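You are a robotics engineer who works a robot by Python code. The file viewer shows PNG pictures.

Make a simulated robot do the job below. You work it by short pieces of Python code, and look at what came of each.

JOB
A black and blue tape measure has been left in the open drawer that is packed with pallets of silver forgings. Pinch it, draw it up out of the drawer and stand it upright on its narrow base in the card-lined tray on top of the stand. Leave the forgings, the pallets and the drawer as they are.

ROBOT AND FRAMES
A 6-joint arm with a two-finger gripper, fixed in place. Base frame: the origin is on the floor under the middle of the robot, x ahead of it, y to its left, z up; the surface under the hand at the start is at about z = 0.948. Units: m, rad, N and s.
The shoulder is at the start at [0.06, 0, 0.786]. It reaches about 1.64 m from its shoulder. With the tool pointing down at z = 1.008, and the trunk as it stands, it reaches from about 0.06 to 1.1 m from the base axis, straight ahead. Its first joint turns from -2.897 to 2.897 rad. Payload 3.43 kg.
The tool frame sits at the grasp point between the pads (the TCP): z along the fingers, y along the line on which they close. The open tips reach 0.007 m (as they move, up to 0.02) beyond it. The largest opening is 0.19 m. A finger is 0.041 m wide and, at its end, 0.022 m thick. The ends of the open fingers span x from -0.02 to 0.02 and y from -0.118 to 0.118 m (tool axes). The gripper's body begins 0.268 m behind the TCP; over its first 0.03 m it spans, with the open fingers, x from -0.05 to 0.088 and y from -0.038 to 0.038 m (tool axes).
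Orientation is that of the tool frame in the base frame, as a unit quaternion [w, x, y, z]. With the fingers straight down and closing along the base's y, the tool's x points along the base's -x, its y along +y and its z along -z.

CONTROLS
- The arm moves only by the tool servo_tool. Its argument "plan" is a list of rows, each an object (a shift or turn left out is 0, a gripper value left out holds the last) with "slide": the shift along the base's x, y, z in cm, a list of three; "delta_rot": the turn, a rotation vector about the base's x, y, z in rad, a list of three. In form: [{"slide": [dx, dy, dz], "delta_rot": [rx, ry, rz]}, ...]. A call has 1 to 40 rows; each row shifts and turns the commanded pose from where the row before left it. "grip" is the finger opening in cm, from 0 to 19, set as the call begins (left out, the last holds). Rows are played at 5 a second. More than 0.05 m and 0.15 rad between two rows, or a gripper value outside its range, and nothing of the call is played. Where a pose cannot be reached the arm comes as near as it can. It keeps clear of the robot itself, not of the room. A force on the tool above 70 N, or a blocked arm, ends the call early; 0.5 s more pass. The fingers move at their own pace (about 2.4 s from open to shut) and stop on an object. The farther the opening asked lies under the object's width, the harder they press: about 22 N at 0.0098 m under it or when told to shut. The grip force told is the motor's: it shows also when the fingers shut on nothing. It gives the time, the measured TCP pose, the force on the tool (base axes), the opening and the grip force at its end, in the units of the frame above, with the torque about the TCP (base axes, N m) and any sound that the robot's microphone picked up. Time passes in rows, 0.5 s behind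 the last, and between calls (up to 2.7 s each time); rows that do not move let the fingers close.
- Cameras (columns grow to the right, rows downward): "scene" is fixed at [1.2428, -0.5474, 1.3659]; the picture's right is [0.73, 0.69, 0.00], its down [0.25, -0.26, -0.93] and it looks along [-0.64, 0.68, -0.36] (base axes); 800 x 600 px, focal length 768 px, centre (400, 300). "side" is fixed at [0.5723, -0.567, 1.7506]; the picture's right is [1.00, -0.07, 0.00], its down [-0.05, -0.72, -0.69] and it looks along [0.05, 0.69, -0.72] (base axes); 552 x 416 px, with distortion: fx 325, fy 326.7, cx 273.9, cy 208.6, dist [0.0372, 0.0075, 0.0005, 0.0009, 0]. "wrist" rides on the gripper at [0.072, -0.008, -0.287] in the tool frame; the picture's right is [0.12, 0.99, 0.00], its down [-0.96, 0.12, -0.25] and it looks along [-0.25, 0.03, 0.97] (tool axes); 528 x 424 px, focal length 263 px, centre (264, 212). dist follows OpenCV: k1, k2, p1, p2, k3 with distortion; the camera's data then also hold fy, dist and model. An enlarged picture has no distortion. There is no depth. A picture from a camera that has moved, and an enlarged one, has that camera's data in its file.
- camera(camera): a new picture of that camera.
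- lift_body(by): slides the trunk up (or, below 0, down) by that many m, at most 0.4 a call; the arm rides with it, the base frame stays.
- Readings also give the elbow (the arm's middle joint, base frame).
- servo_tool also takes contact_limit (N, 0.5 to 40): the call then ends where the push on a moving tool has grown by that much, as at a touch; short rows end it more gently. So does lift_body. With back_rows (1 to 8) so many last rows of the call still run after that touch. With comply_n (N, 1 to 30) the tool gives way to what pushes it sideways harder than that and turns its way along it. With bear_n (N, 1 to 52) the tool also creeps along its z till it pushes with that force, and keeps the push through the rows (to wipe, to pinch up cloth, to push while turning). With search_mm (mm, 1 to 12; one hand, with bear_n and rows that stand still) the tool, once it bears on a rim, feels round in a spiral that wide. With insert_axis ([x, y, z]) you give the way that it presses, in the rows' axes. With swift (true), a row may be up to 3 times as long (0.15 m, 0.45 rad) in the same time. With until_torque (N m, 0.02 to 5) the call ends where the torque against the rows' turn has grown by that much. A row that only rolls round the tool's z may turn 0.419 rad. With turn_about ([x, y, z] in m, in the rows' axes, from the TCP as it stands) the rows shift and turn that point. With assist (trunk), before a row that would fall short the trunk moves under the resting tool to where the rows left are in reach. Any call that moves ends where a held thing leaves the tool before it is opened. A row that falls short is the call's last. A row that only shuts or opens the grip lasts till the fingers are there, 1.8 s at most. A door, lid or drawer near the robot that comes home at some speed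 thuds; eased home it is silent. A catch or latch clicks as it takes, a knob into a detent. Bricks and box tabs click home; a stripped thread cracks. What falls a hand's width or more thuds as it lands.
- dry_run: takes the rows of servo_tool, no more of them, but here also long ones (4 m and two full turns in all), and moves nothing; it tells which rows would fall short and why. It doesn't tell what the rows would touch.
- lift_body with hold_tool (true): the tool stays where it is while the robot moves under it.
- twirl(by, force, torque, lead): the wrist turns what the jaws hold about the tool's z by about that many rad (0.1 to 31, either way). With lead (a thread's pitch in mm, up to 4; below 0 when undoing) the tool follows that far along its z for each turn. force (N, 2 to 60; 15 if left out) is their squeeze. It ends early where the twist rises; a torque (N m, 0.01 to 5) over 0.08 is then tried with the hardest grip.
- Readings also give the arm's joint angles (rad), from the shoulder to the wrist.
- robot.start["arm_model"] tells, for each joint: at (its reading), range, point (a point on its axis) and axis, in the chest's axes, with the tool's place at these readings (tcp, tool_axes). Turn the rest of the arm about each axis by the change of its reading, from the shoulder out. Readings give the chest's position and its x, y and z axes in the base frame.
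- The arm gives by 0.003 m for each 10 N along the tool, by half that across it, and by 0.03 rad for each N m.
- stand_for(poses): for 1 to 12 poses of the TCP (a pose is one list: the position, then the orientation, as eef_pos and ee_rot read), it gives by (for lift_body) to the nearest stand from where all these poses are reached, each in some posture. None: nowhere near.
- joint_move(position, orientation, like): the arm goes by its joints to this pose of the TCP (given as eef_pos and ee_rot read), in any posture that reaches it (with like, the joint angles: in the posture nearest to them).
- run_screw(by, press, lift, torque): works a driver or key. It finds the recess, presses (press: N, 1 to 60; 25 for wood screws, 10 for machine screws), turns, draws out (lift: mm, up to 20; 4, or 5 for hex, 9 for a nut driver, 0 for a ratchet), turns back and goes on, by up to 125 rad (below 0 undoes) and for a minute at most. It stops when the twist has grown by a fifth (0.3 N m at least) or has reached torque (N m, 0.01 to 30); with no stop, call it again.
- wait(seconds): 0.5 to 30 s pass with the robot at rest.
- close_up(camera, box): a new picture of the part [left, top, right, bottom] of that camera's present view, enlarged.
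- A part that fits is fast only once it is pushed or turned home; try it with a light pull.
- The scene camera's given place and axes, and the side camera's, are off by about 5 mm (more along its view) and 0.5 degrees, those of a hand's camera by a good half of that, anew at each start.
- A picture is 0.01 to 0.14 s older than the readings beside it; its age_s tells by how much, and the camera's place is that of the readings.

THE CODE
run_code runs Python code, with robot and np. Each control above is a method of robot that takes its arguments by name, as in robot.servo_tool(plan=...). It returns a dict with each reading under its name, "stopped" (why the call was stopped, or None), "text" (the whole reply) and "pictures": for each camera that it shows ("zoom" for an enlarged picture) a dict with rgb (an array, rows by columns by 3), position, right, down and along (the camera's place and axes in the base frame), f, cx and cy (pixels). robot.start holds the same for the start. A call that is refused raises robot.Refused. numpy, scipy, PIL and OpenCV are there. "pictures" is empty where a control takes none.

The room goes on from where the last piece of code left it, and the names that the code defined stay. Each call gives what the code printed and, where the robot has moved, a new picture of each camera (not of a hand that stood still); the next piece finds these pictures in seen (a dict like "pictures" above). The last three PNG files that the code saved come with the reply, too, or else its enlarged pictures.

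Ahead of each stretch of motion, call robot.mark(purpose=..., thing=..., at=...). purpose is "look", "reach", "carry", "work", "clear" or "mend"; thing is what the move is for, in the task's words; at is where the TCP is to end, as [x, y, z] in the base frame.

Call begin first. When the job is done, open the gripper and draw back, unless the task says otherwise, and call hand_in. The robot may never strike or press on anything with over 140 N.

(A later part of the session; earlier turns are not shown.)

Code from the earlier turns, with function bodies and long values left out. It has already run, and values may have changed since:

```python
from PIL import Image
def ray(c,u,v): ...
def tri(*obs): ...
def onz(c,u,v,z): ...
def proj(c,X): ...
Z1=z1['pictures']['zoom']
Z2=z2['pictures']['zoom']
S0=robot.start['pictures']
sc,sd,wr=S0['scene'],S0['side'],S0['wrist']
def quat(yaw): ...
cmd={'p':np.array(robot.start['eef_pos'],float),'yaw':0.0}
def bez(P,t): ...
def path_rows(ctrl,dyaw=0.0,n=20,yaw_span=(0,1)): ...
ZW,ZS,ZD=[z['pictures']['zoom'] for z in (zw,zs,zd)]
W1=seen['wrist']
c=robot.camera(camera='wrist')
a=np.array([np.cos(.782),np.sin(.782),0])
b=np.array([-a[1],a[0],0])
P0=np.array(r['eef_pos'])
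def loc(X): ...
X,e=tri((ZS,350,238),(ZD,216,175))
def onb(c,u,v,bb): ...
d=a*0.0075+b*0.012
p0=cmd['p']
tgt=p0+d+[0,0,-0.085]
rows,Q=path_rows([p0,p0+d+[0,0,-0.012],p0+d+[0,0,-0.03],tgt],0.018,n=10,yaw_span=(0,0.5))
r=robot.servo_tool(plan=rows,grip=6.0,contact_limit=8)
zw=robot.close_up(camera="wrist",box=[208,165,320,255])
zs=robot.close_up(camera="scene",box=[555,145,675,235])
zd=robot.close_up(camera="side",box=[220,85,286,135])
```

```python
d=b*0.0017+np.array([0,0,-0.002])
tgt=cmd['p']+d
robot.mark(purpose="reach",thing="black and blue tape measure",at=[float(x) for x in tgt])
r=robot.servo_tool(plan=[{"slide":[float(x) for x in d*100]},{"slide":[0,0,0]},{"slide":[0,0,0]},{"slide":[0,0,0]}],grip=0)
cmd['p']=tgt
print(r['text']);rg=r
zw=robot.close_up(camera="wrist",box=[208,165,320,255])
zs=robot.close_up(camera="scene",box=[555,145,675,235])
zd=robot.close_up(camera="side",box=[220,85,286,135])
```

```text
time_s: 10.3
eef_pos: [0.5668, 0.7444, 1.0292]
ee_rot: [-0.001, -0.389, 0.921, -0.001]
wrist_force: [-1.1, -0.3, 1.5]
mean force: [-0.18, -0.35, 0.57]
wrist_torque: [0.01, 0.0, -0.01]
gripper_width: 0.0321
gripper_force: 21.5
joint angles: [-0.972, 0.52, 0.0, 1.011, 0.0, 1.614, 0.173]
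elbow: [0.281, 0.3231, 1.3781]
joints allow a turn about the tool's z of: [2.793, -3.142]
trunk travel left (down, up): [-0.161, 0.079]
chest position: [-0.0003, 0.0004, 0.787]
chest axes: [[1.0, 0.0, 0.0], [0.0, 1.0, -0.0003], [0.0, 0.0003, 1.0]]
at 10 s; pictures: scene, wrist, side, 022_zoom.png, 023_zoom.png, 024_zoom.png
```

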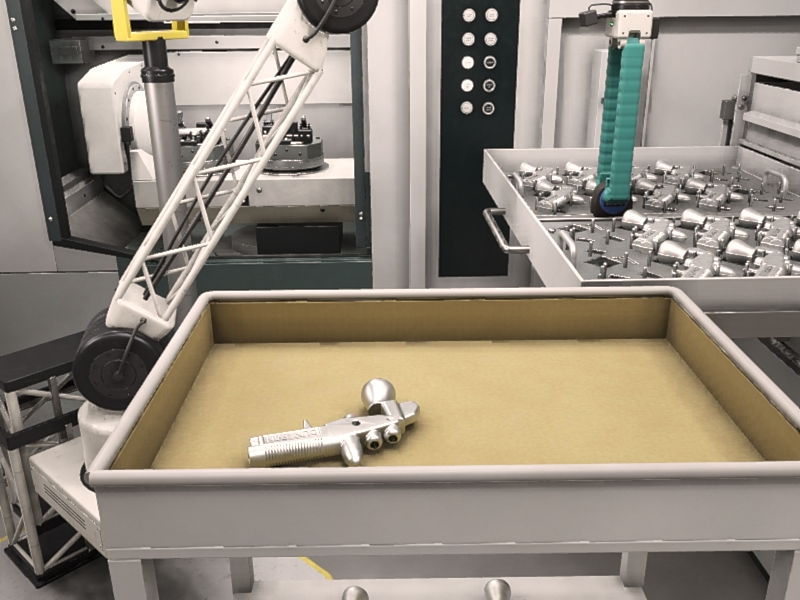

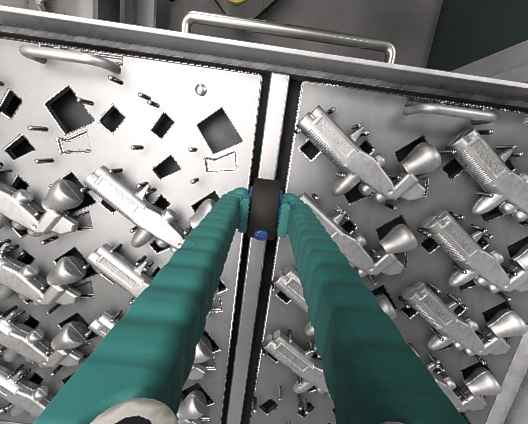

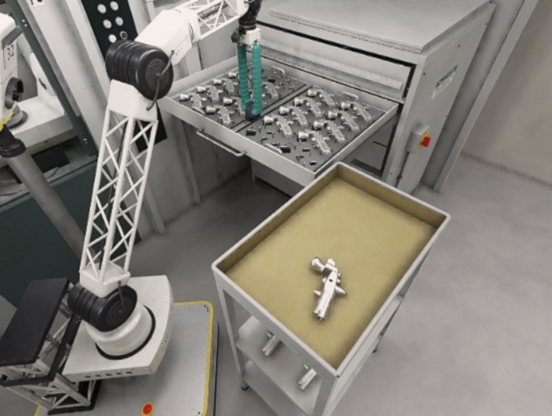

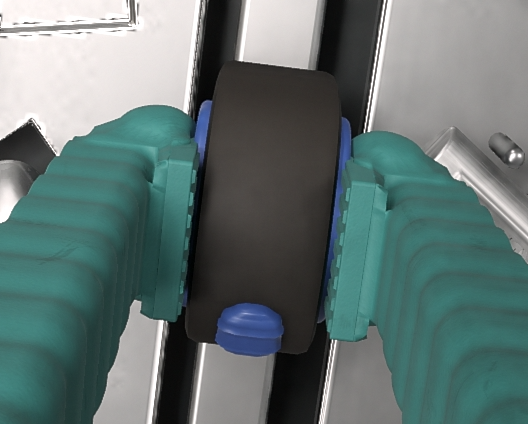

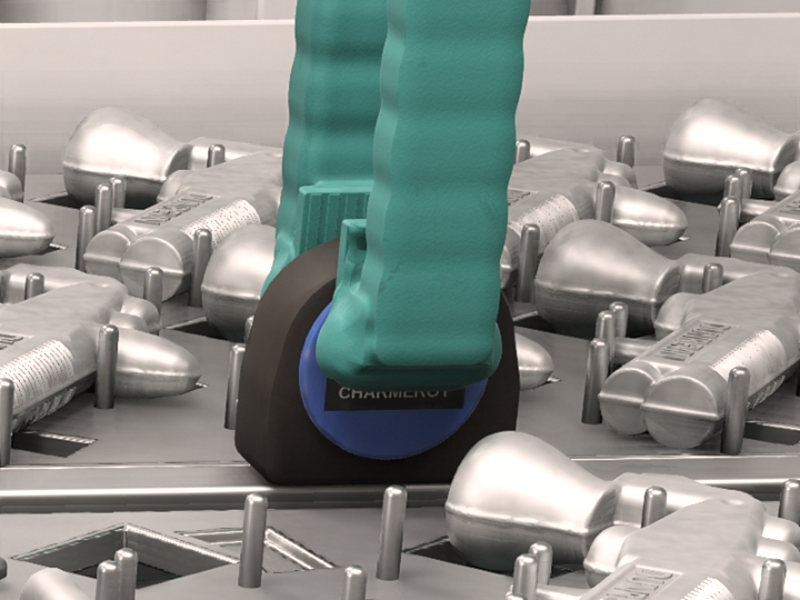

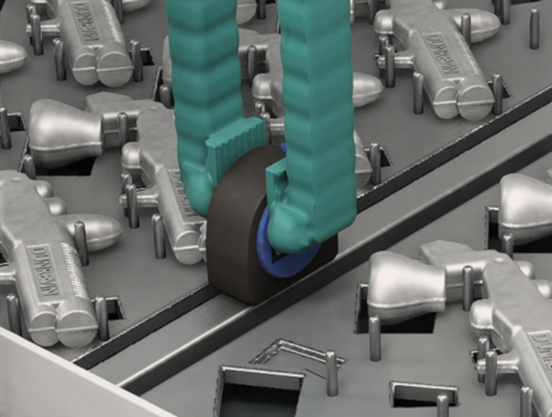

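```python
p0=cmd['p'];tgt=p0+[0,0,0.09]
rows,Q=path_rows([p0,tgt],0,n=6)
robot.mark(purpose="carry",thing="black and blue tape measure",at=[float(x) for x in tgt])
r=robot.servo_tool(plan=rows)
cmd['p']=tgt
print(r['text'])
zw=robot.close_up(camera="wrist",box=[208,165,320,255])
zs=robot.close_up(camera="scene",box=[530,95,710,230])
print([onz(sd,u,v,0.96) for u,v in [(316,262),(332,261),(345,293),(319,318)]])
```

```text
time_s: 11.8
eef_pos: [0.5674, 0.7445, 1.119]
ee_rot: [-0.001, -0.388, 0.922, 0.0]
wrist_force: [-0.3, 0.2, -2.3]
wrist_torque: [-0.03, 0.0, 0.0]
gripper_width: 0.0321
gripper_force: 21.9
joint angles: [-0.972, 0.56, 0.0, 0.759, 0.0, 1.824, 0.175]
elbow: [0.2921, 0.3461, 1.3592]
joints allow a turn about the tool's z of: [2.793, -3.142]
trunk travel left (down, up): [-0.161, 0.079]
chest position: [-0.0002, 0.0006, 0.787]
chest axes: [[1.0, 0.0, -0.0001], [0.0, 1.0, -0.0005], [0.0001, 0.0005, 1.0]]
[array([ 0.7341, -0.029 ,  0.96  ]), array([ 0.7812, -0.0287,  0.96  ]), array([ 0.7957, -0.133 ,  0.96  ]), array([ 0.7139, -0.1976,  0.96  ])]
at 12 s; pictures: scene, wrist, side, 027_zoom.png, 028_zoom.png
```

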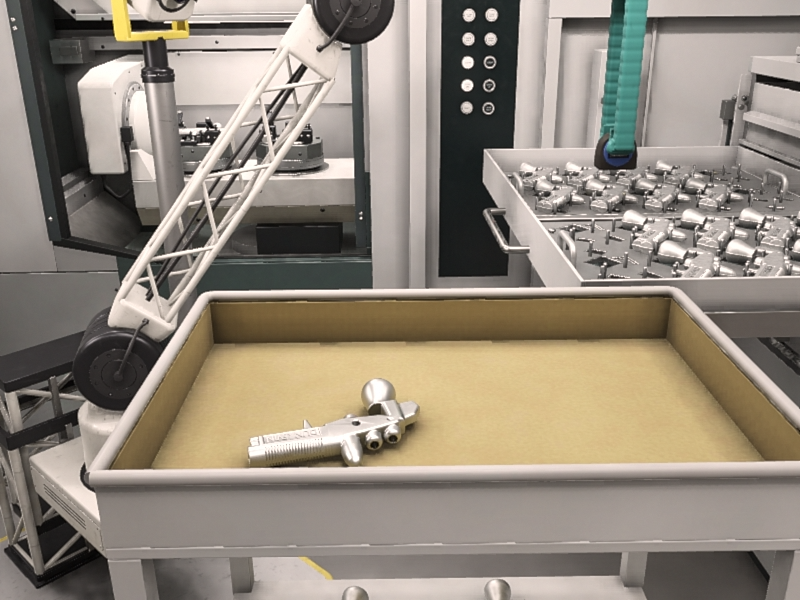

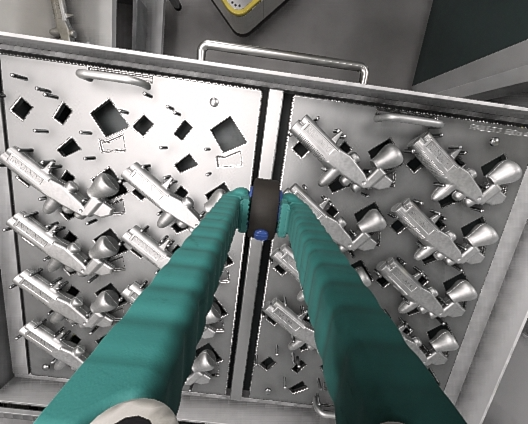

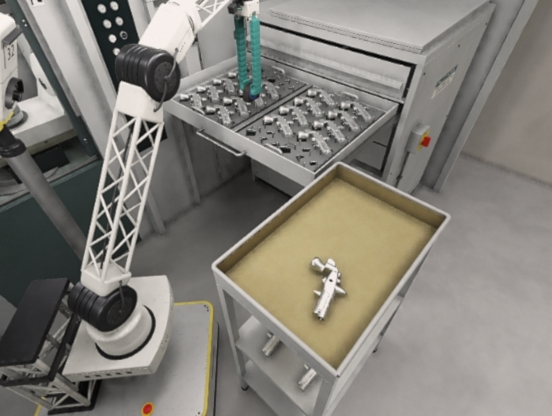

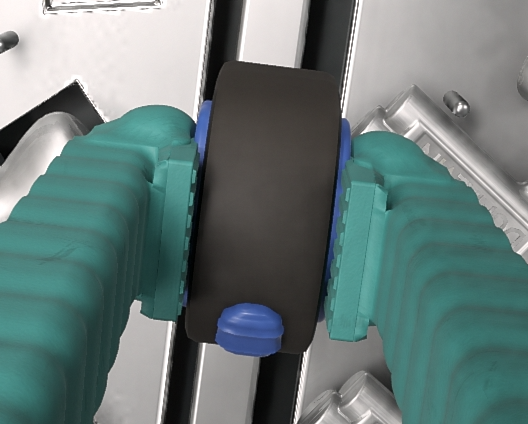

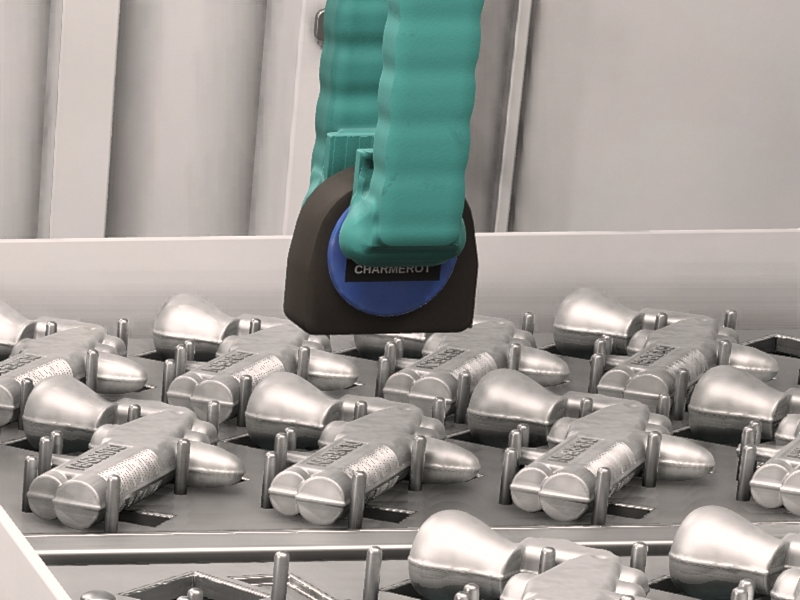

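```python
p0=cmd['p'];tgt=np.array([0.86,0.115,1.018])
rows,Q=path_rows([p0,[0.60,0.67,1.16],[0.80,0.25,1.15],[0.86,0.115,1.17],[0.86,0.115,1.12],tgt],0,n=26)
for q in Q:
    if q[1]>q[0]-0.51-0.07: assert q[2]>1.115,q
print(max(np.linalg.norm(x['slide']) for x in rows))
t=robot.dry_run(plan=rows)['text'];print(t)
assert 'every row' in t
robot.mark(purpose="carry",thing="black and blue tape measure",at=[0.86,0.115,0.996])
r=robot.servo_tool(plan=rows)
cmd['p']=tgt
print(r['text'])
u,v=proj(sc,tgt+[0,0,-0.02]);u=int(u);v=int(v)
zw=robot.close_up(camera="wrist",box=[208,165,320,255])
zs=robot.close_up(camera="scene",box=[u-100,v-75,u+100,v+75])
u2,v2=[int(x) for x in proj(sd,tgt+[0,0,-0.03])]
zd=robot.close_up(camera="side",box=[u2-46,v2-35,u2+46,v2+35])
```

```text
4.496697669093082
every row is in reach
time_s: 17.4
eef_pos: [0.8598, 0.1147, 1.0182]
ee_rot: [-0.001, -0.388, 0.922, 0.0]
wrist_force: [0.2, -0.3, -3.7]
wrist_torque: [0.03, 0.02, 0.0]
gripper_width: 0.0321
gripper_force: 22.0
joint angles: [-0.143, 0.36, 0.0, 1.3, -0.002, 1.484, -0.654]
elbow: [0.3488, 0.0411, 1.4318]
joints allow a turn about the tool's z of: [3.665, -2.269]
trunk travel left (down, up): [-0.161, 0.079]
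chest position: [-0.0001, 0.0003, 0.787]
chest axes: [[1.0, 0.0, -0.0002], [0.0, 1.0, -0.0001], [0.0002, 0.0001, 1.0]]
at 17 s; pictures: scene, wrist, side, 032_zoom.png, 033_zoom.png, 034_zoom.png
```

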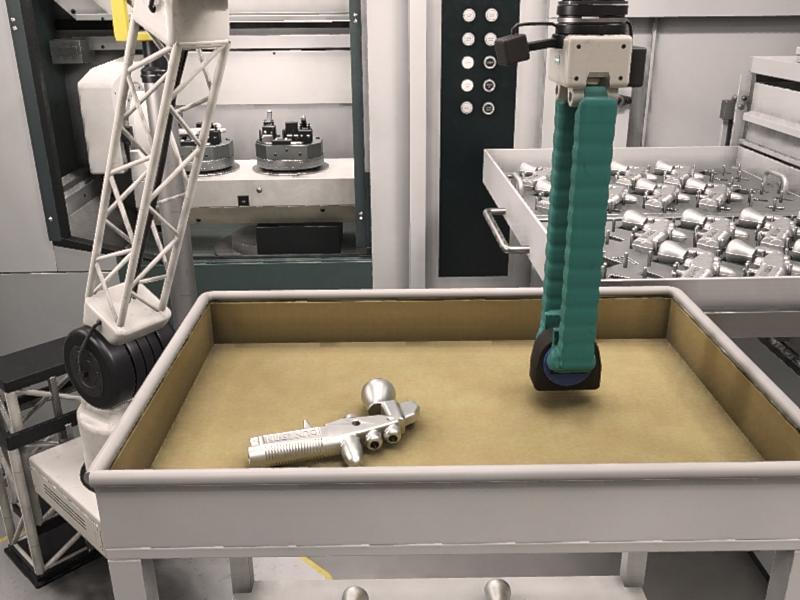

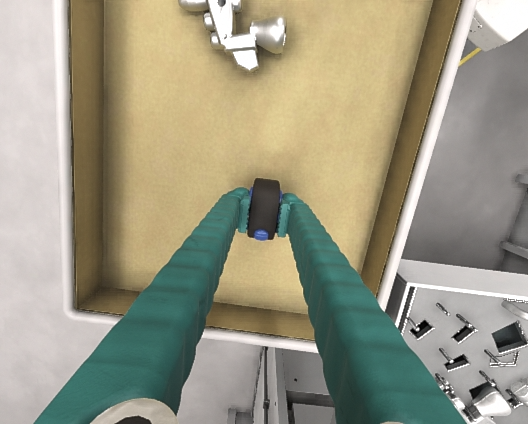

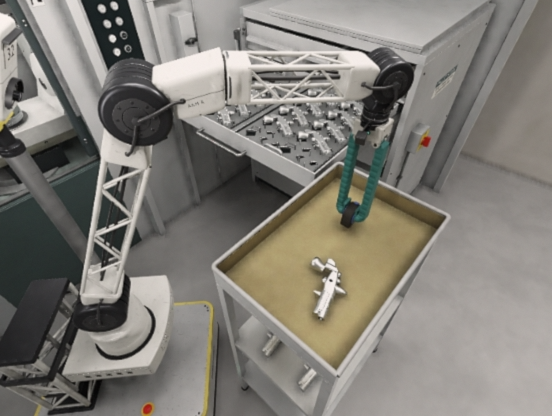

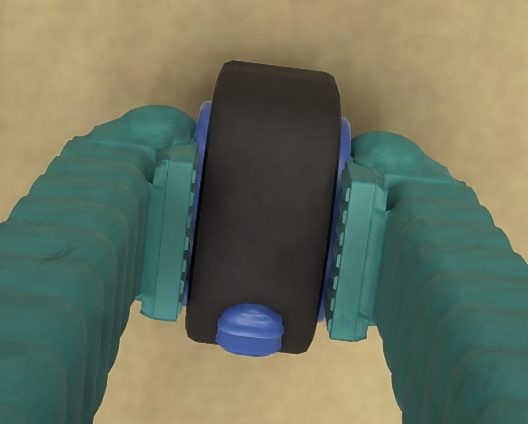

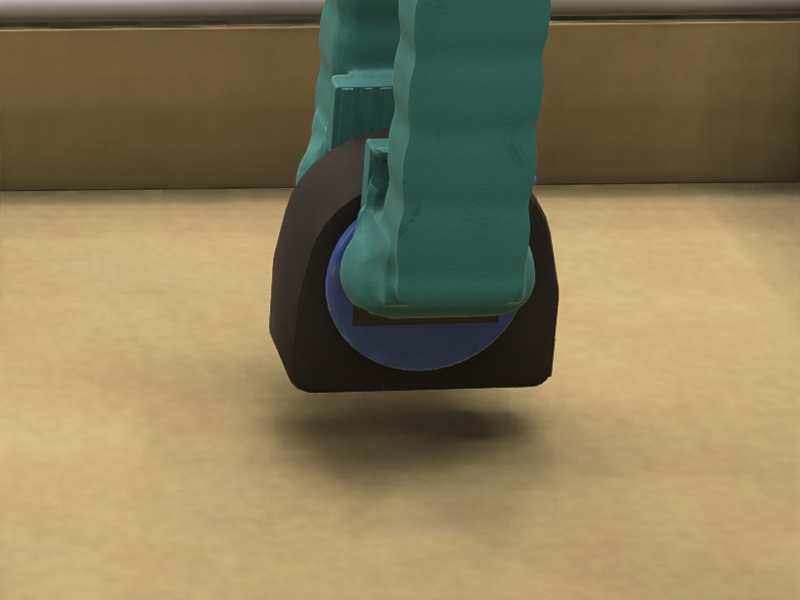

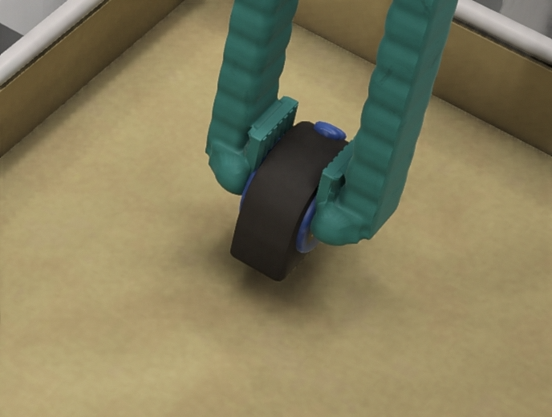

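```python
robot.mark(purpose="carry",thing="black and blue tape measure",at=[0.86,0.115,0.996])
rows=[{"slide":[0,0,-s]} for s in [0.4,0.4,0.4,0.3]+[0.15]*12]
r=robot.servo_tool(plan=rows,contact_limit=4)
print(r['text'])
zs=robot.close_up(camera="scene",box=[u-100,v-65,u+100,v+85])
zd=robot.close_up(camera="side",box=[u2-46,v2-35,u2+46,v2+35])
```

```text
time_s: 19.9
eef_pos: [0.8597, 0.1154, 0.9983]
ee_rot: [-0.001, -0.388, 0.922, 0.0]
wrist_force: [0.0, 0.2, -1.4]
wrist_torque: [0.0, -0.04, 0.03]
gripper_width: 0.0321
gripper_force: 21.9
joint angles: [-0.143, 0.36, 0.0, 1.339, -0.002, 1.445, -0.654]
elbow: [0.3488, 0.0411, 1.4318]
joints allow a turn about the tool's z of: [3.665, -2.269]
trunk travel left (down, up): [-0.161, 0.079]
chest position: [-0.0002, 0.0003, 0.7869]
chest axes: [[1.0, 0.0, -0.0001], [0.0, 1.0, -0.0001], [0.0001, 0.0001, 1.0]]
stopped in row 10: the force on the tool changed by as much as was asked; the commanded pose now lies on the row's line, as far along as the tool got
at 20 s; pictures: scene, wrist, side, 037_zoom.png, 038_zoom.png
```

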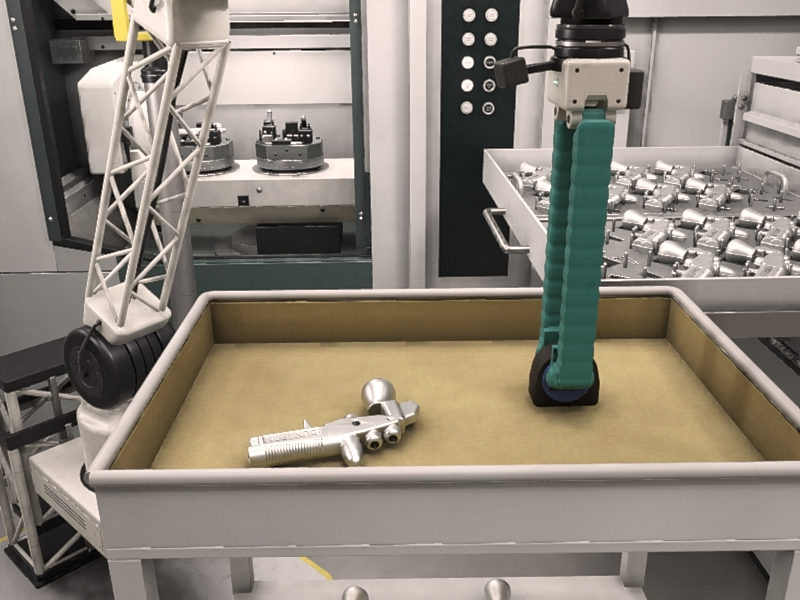

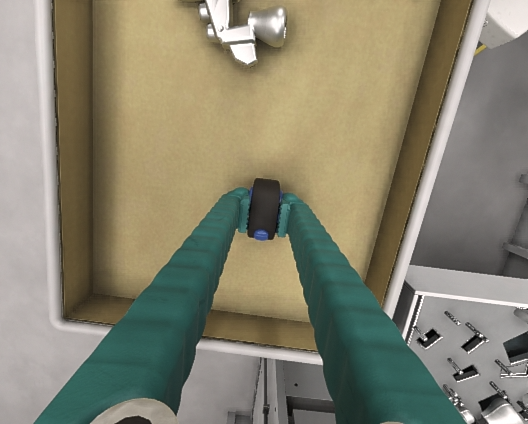

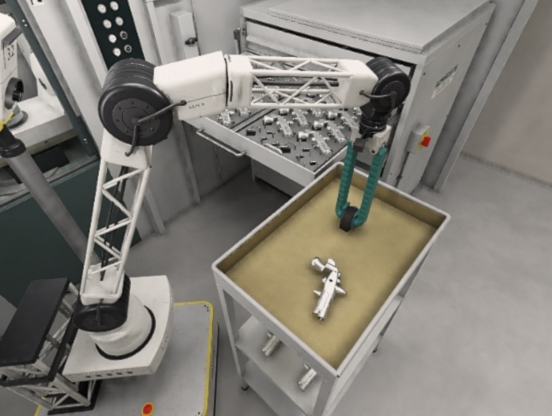

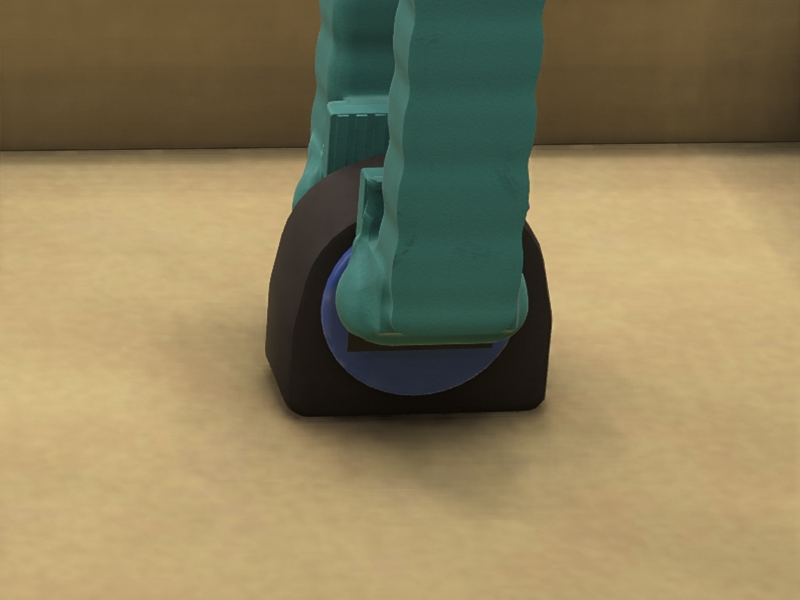

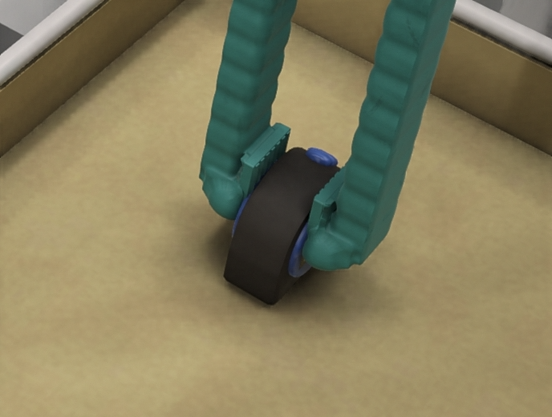

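```python
p0=np.array(r['eef_pos']);tgt=p0+[0,0,0.15]
rows,Q=path_rows([p0,tgt],0,n=8)
robot.mark(purpose="clear",thing="black and blue tape measure",at=[float(x) for x in tgt])
r=robot.servo_tool(plan=[{"slide":[0,0,0]}]*4+rows,grip=8.0)
print(r['text'])
zs=robot.close_up(camera="scene",box=[u-100,v-65,u+100,v+85])
zd=robot.close_up(camera="side",box=[u2-46,v2-35,u2+46,v2+35])
now=robot.camera(camera="scene")['pictures']['scene']['rgb']
cmpi=np.vstack([S0['scene']['rgb'][140:300,480:800],now[140:300,480:800]])
Image.fromarray(cmpi).resize((960,960),Image.LANCZOS).save('cmp.png')
Image.fromarray(zs['pictures']['zoom']['rgb']).save('a.png');Image.fromarray(zd['pictures']['zoom']['rgb']).save('b.png')
```

```text
time_s: 23.6
eef_pos: [0.859, 0.1142, 1.1505]
ee_rot: [0.0, -0.388, 0.922, -0.001]
wrist_force: [-0.3, 0.6, -0.4]
wrist_torque: [0.01, -0.03, 0.02]
gripper_width: 0.0795
gripper_force: 0.1
joint angles: [-0.143, 0.391, 0.0, 0.991, -0.002, 1.761, -0.656]
elbow: [0.369, 0.0465, 1.4246]
joints allow a turn about the tool's z of: [3.665, -2.269]
trunk travel left (down, up): [-0.161, 0.079]
chest position: [-0.0003, 0.0003, 0.787]
chest axes: [[1.0, 0.0, 0.0], [0.0, 1.0, -0.0001], [0.0, 0.0001, 1.0]]
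at 24 s; pictures: scene, wrist, side, cmp.png, a.png, b.png
```

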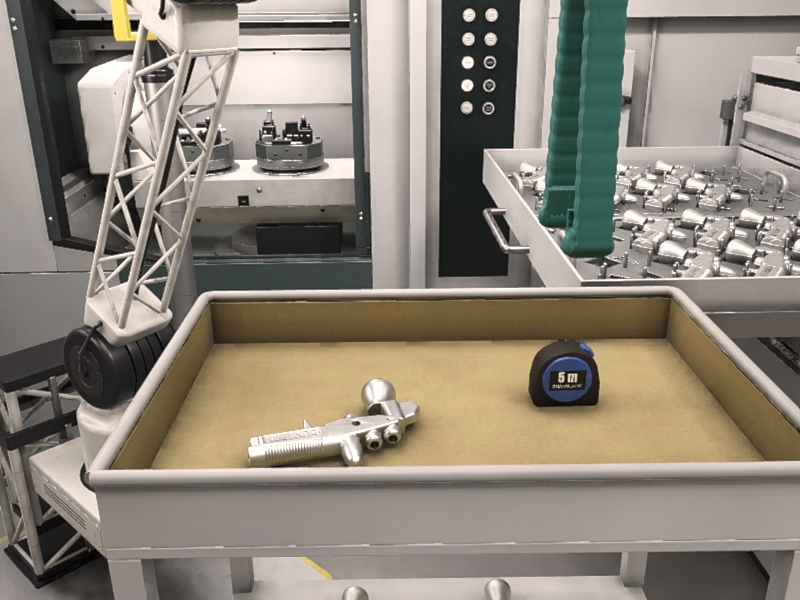

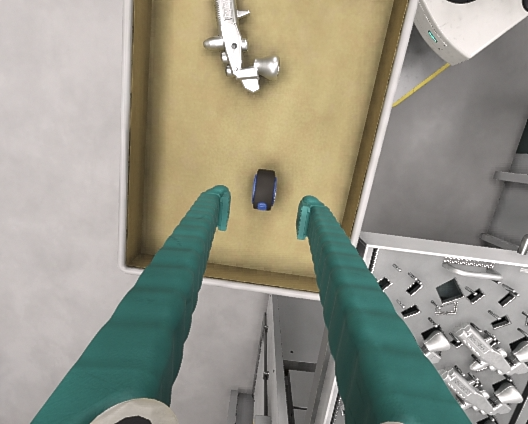

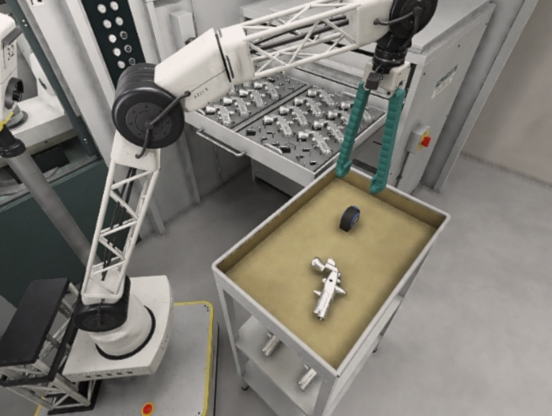

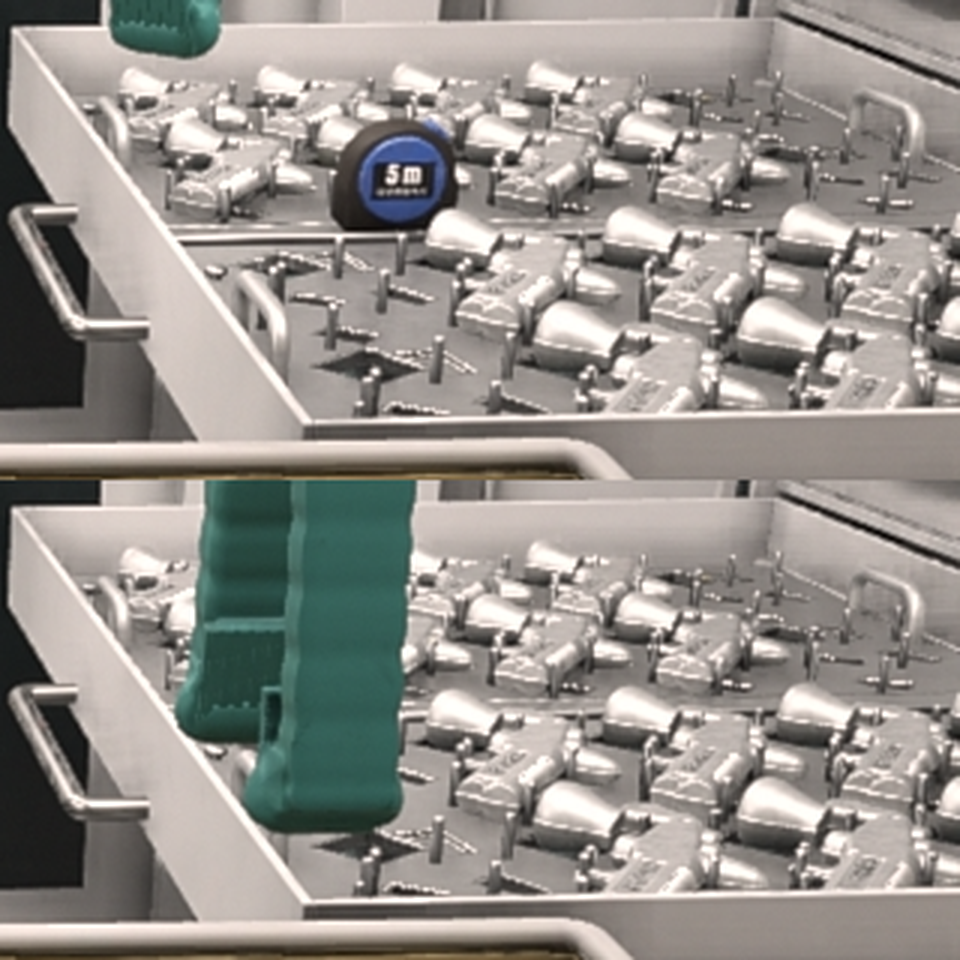

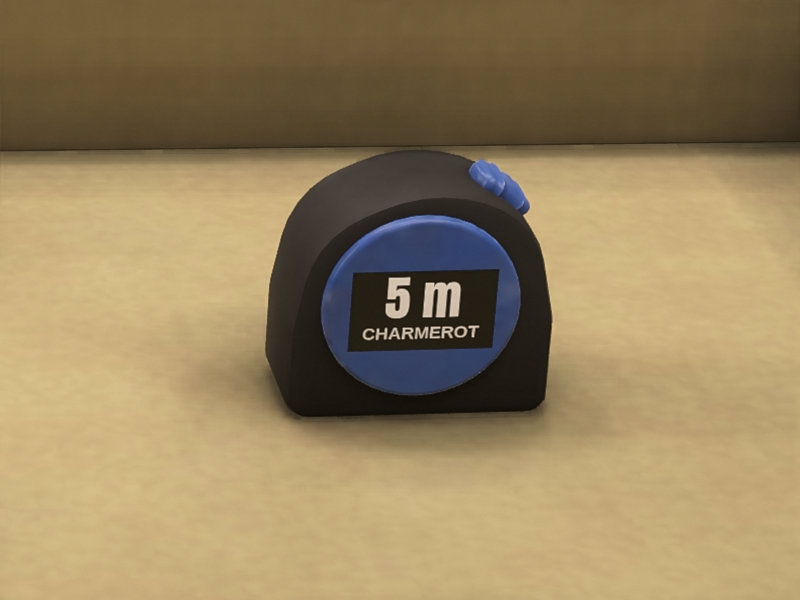

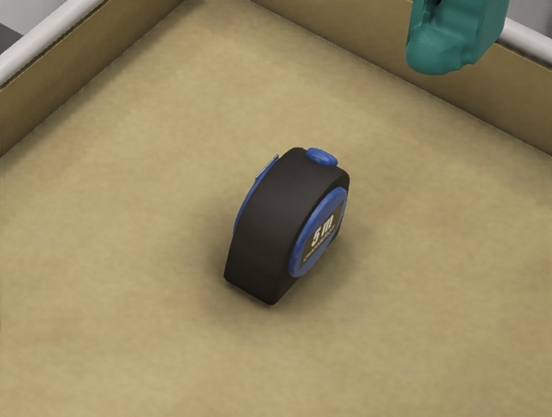

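Request:
hand_in()

```text
Handed in.
```

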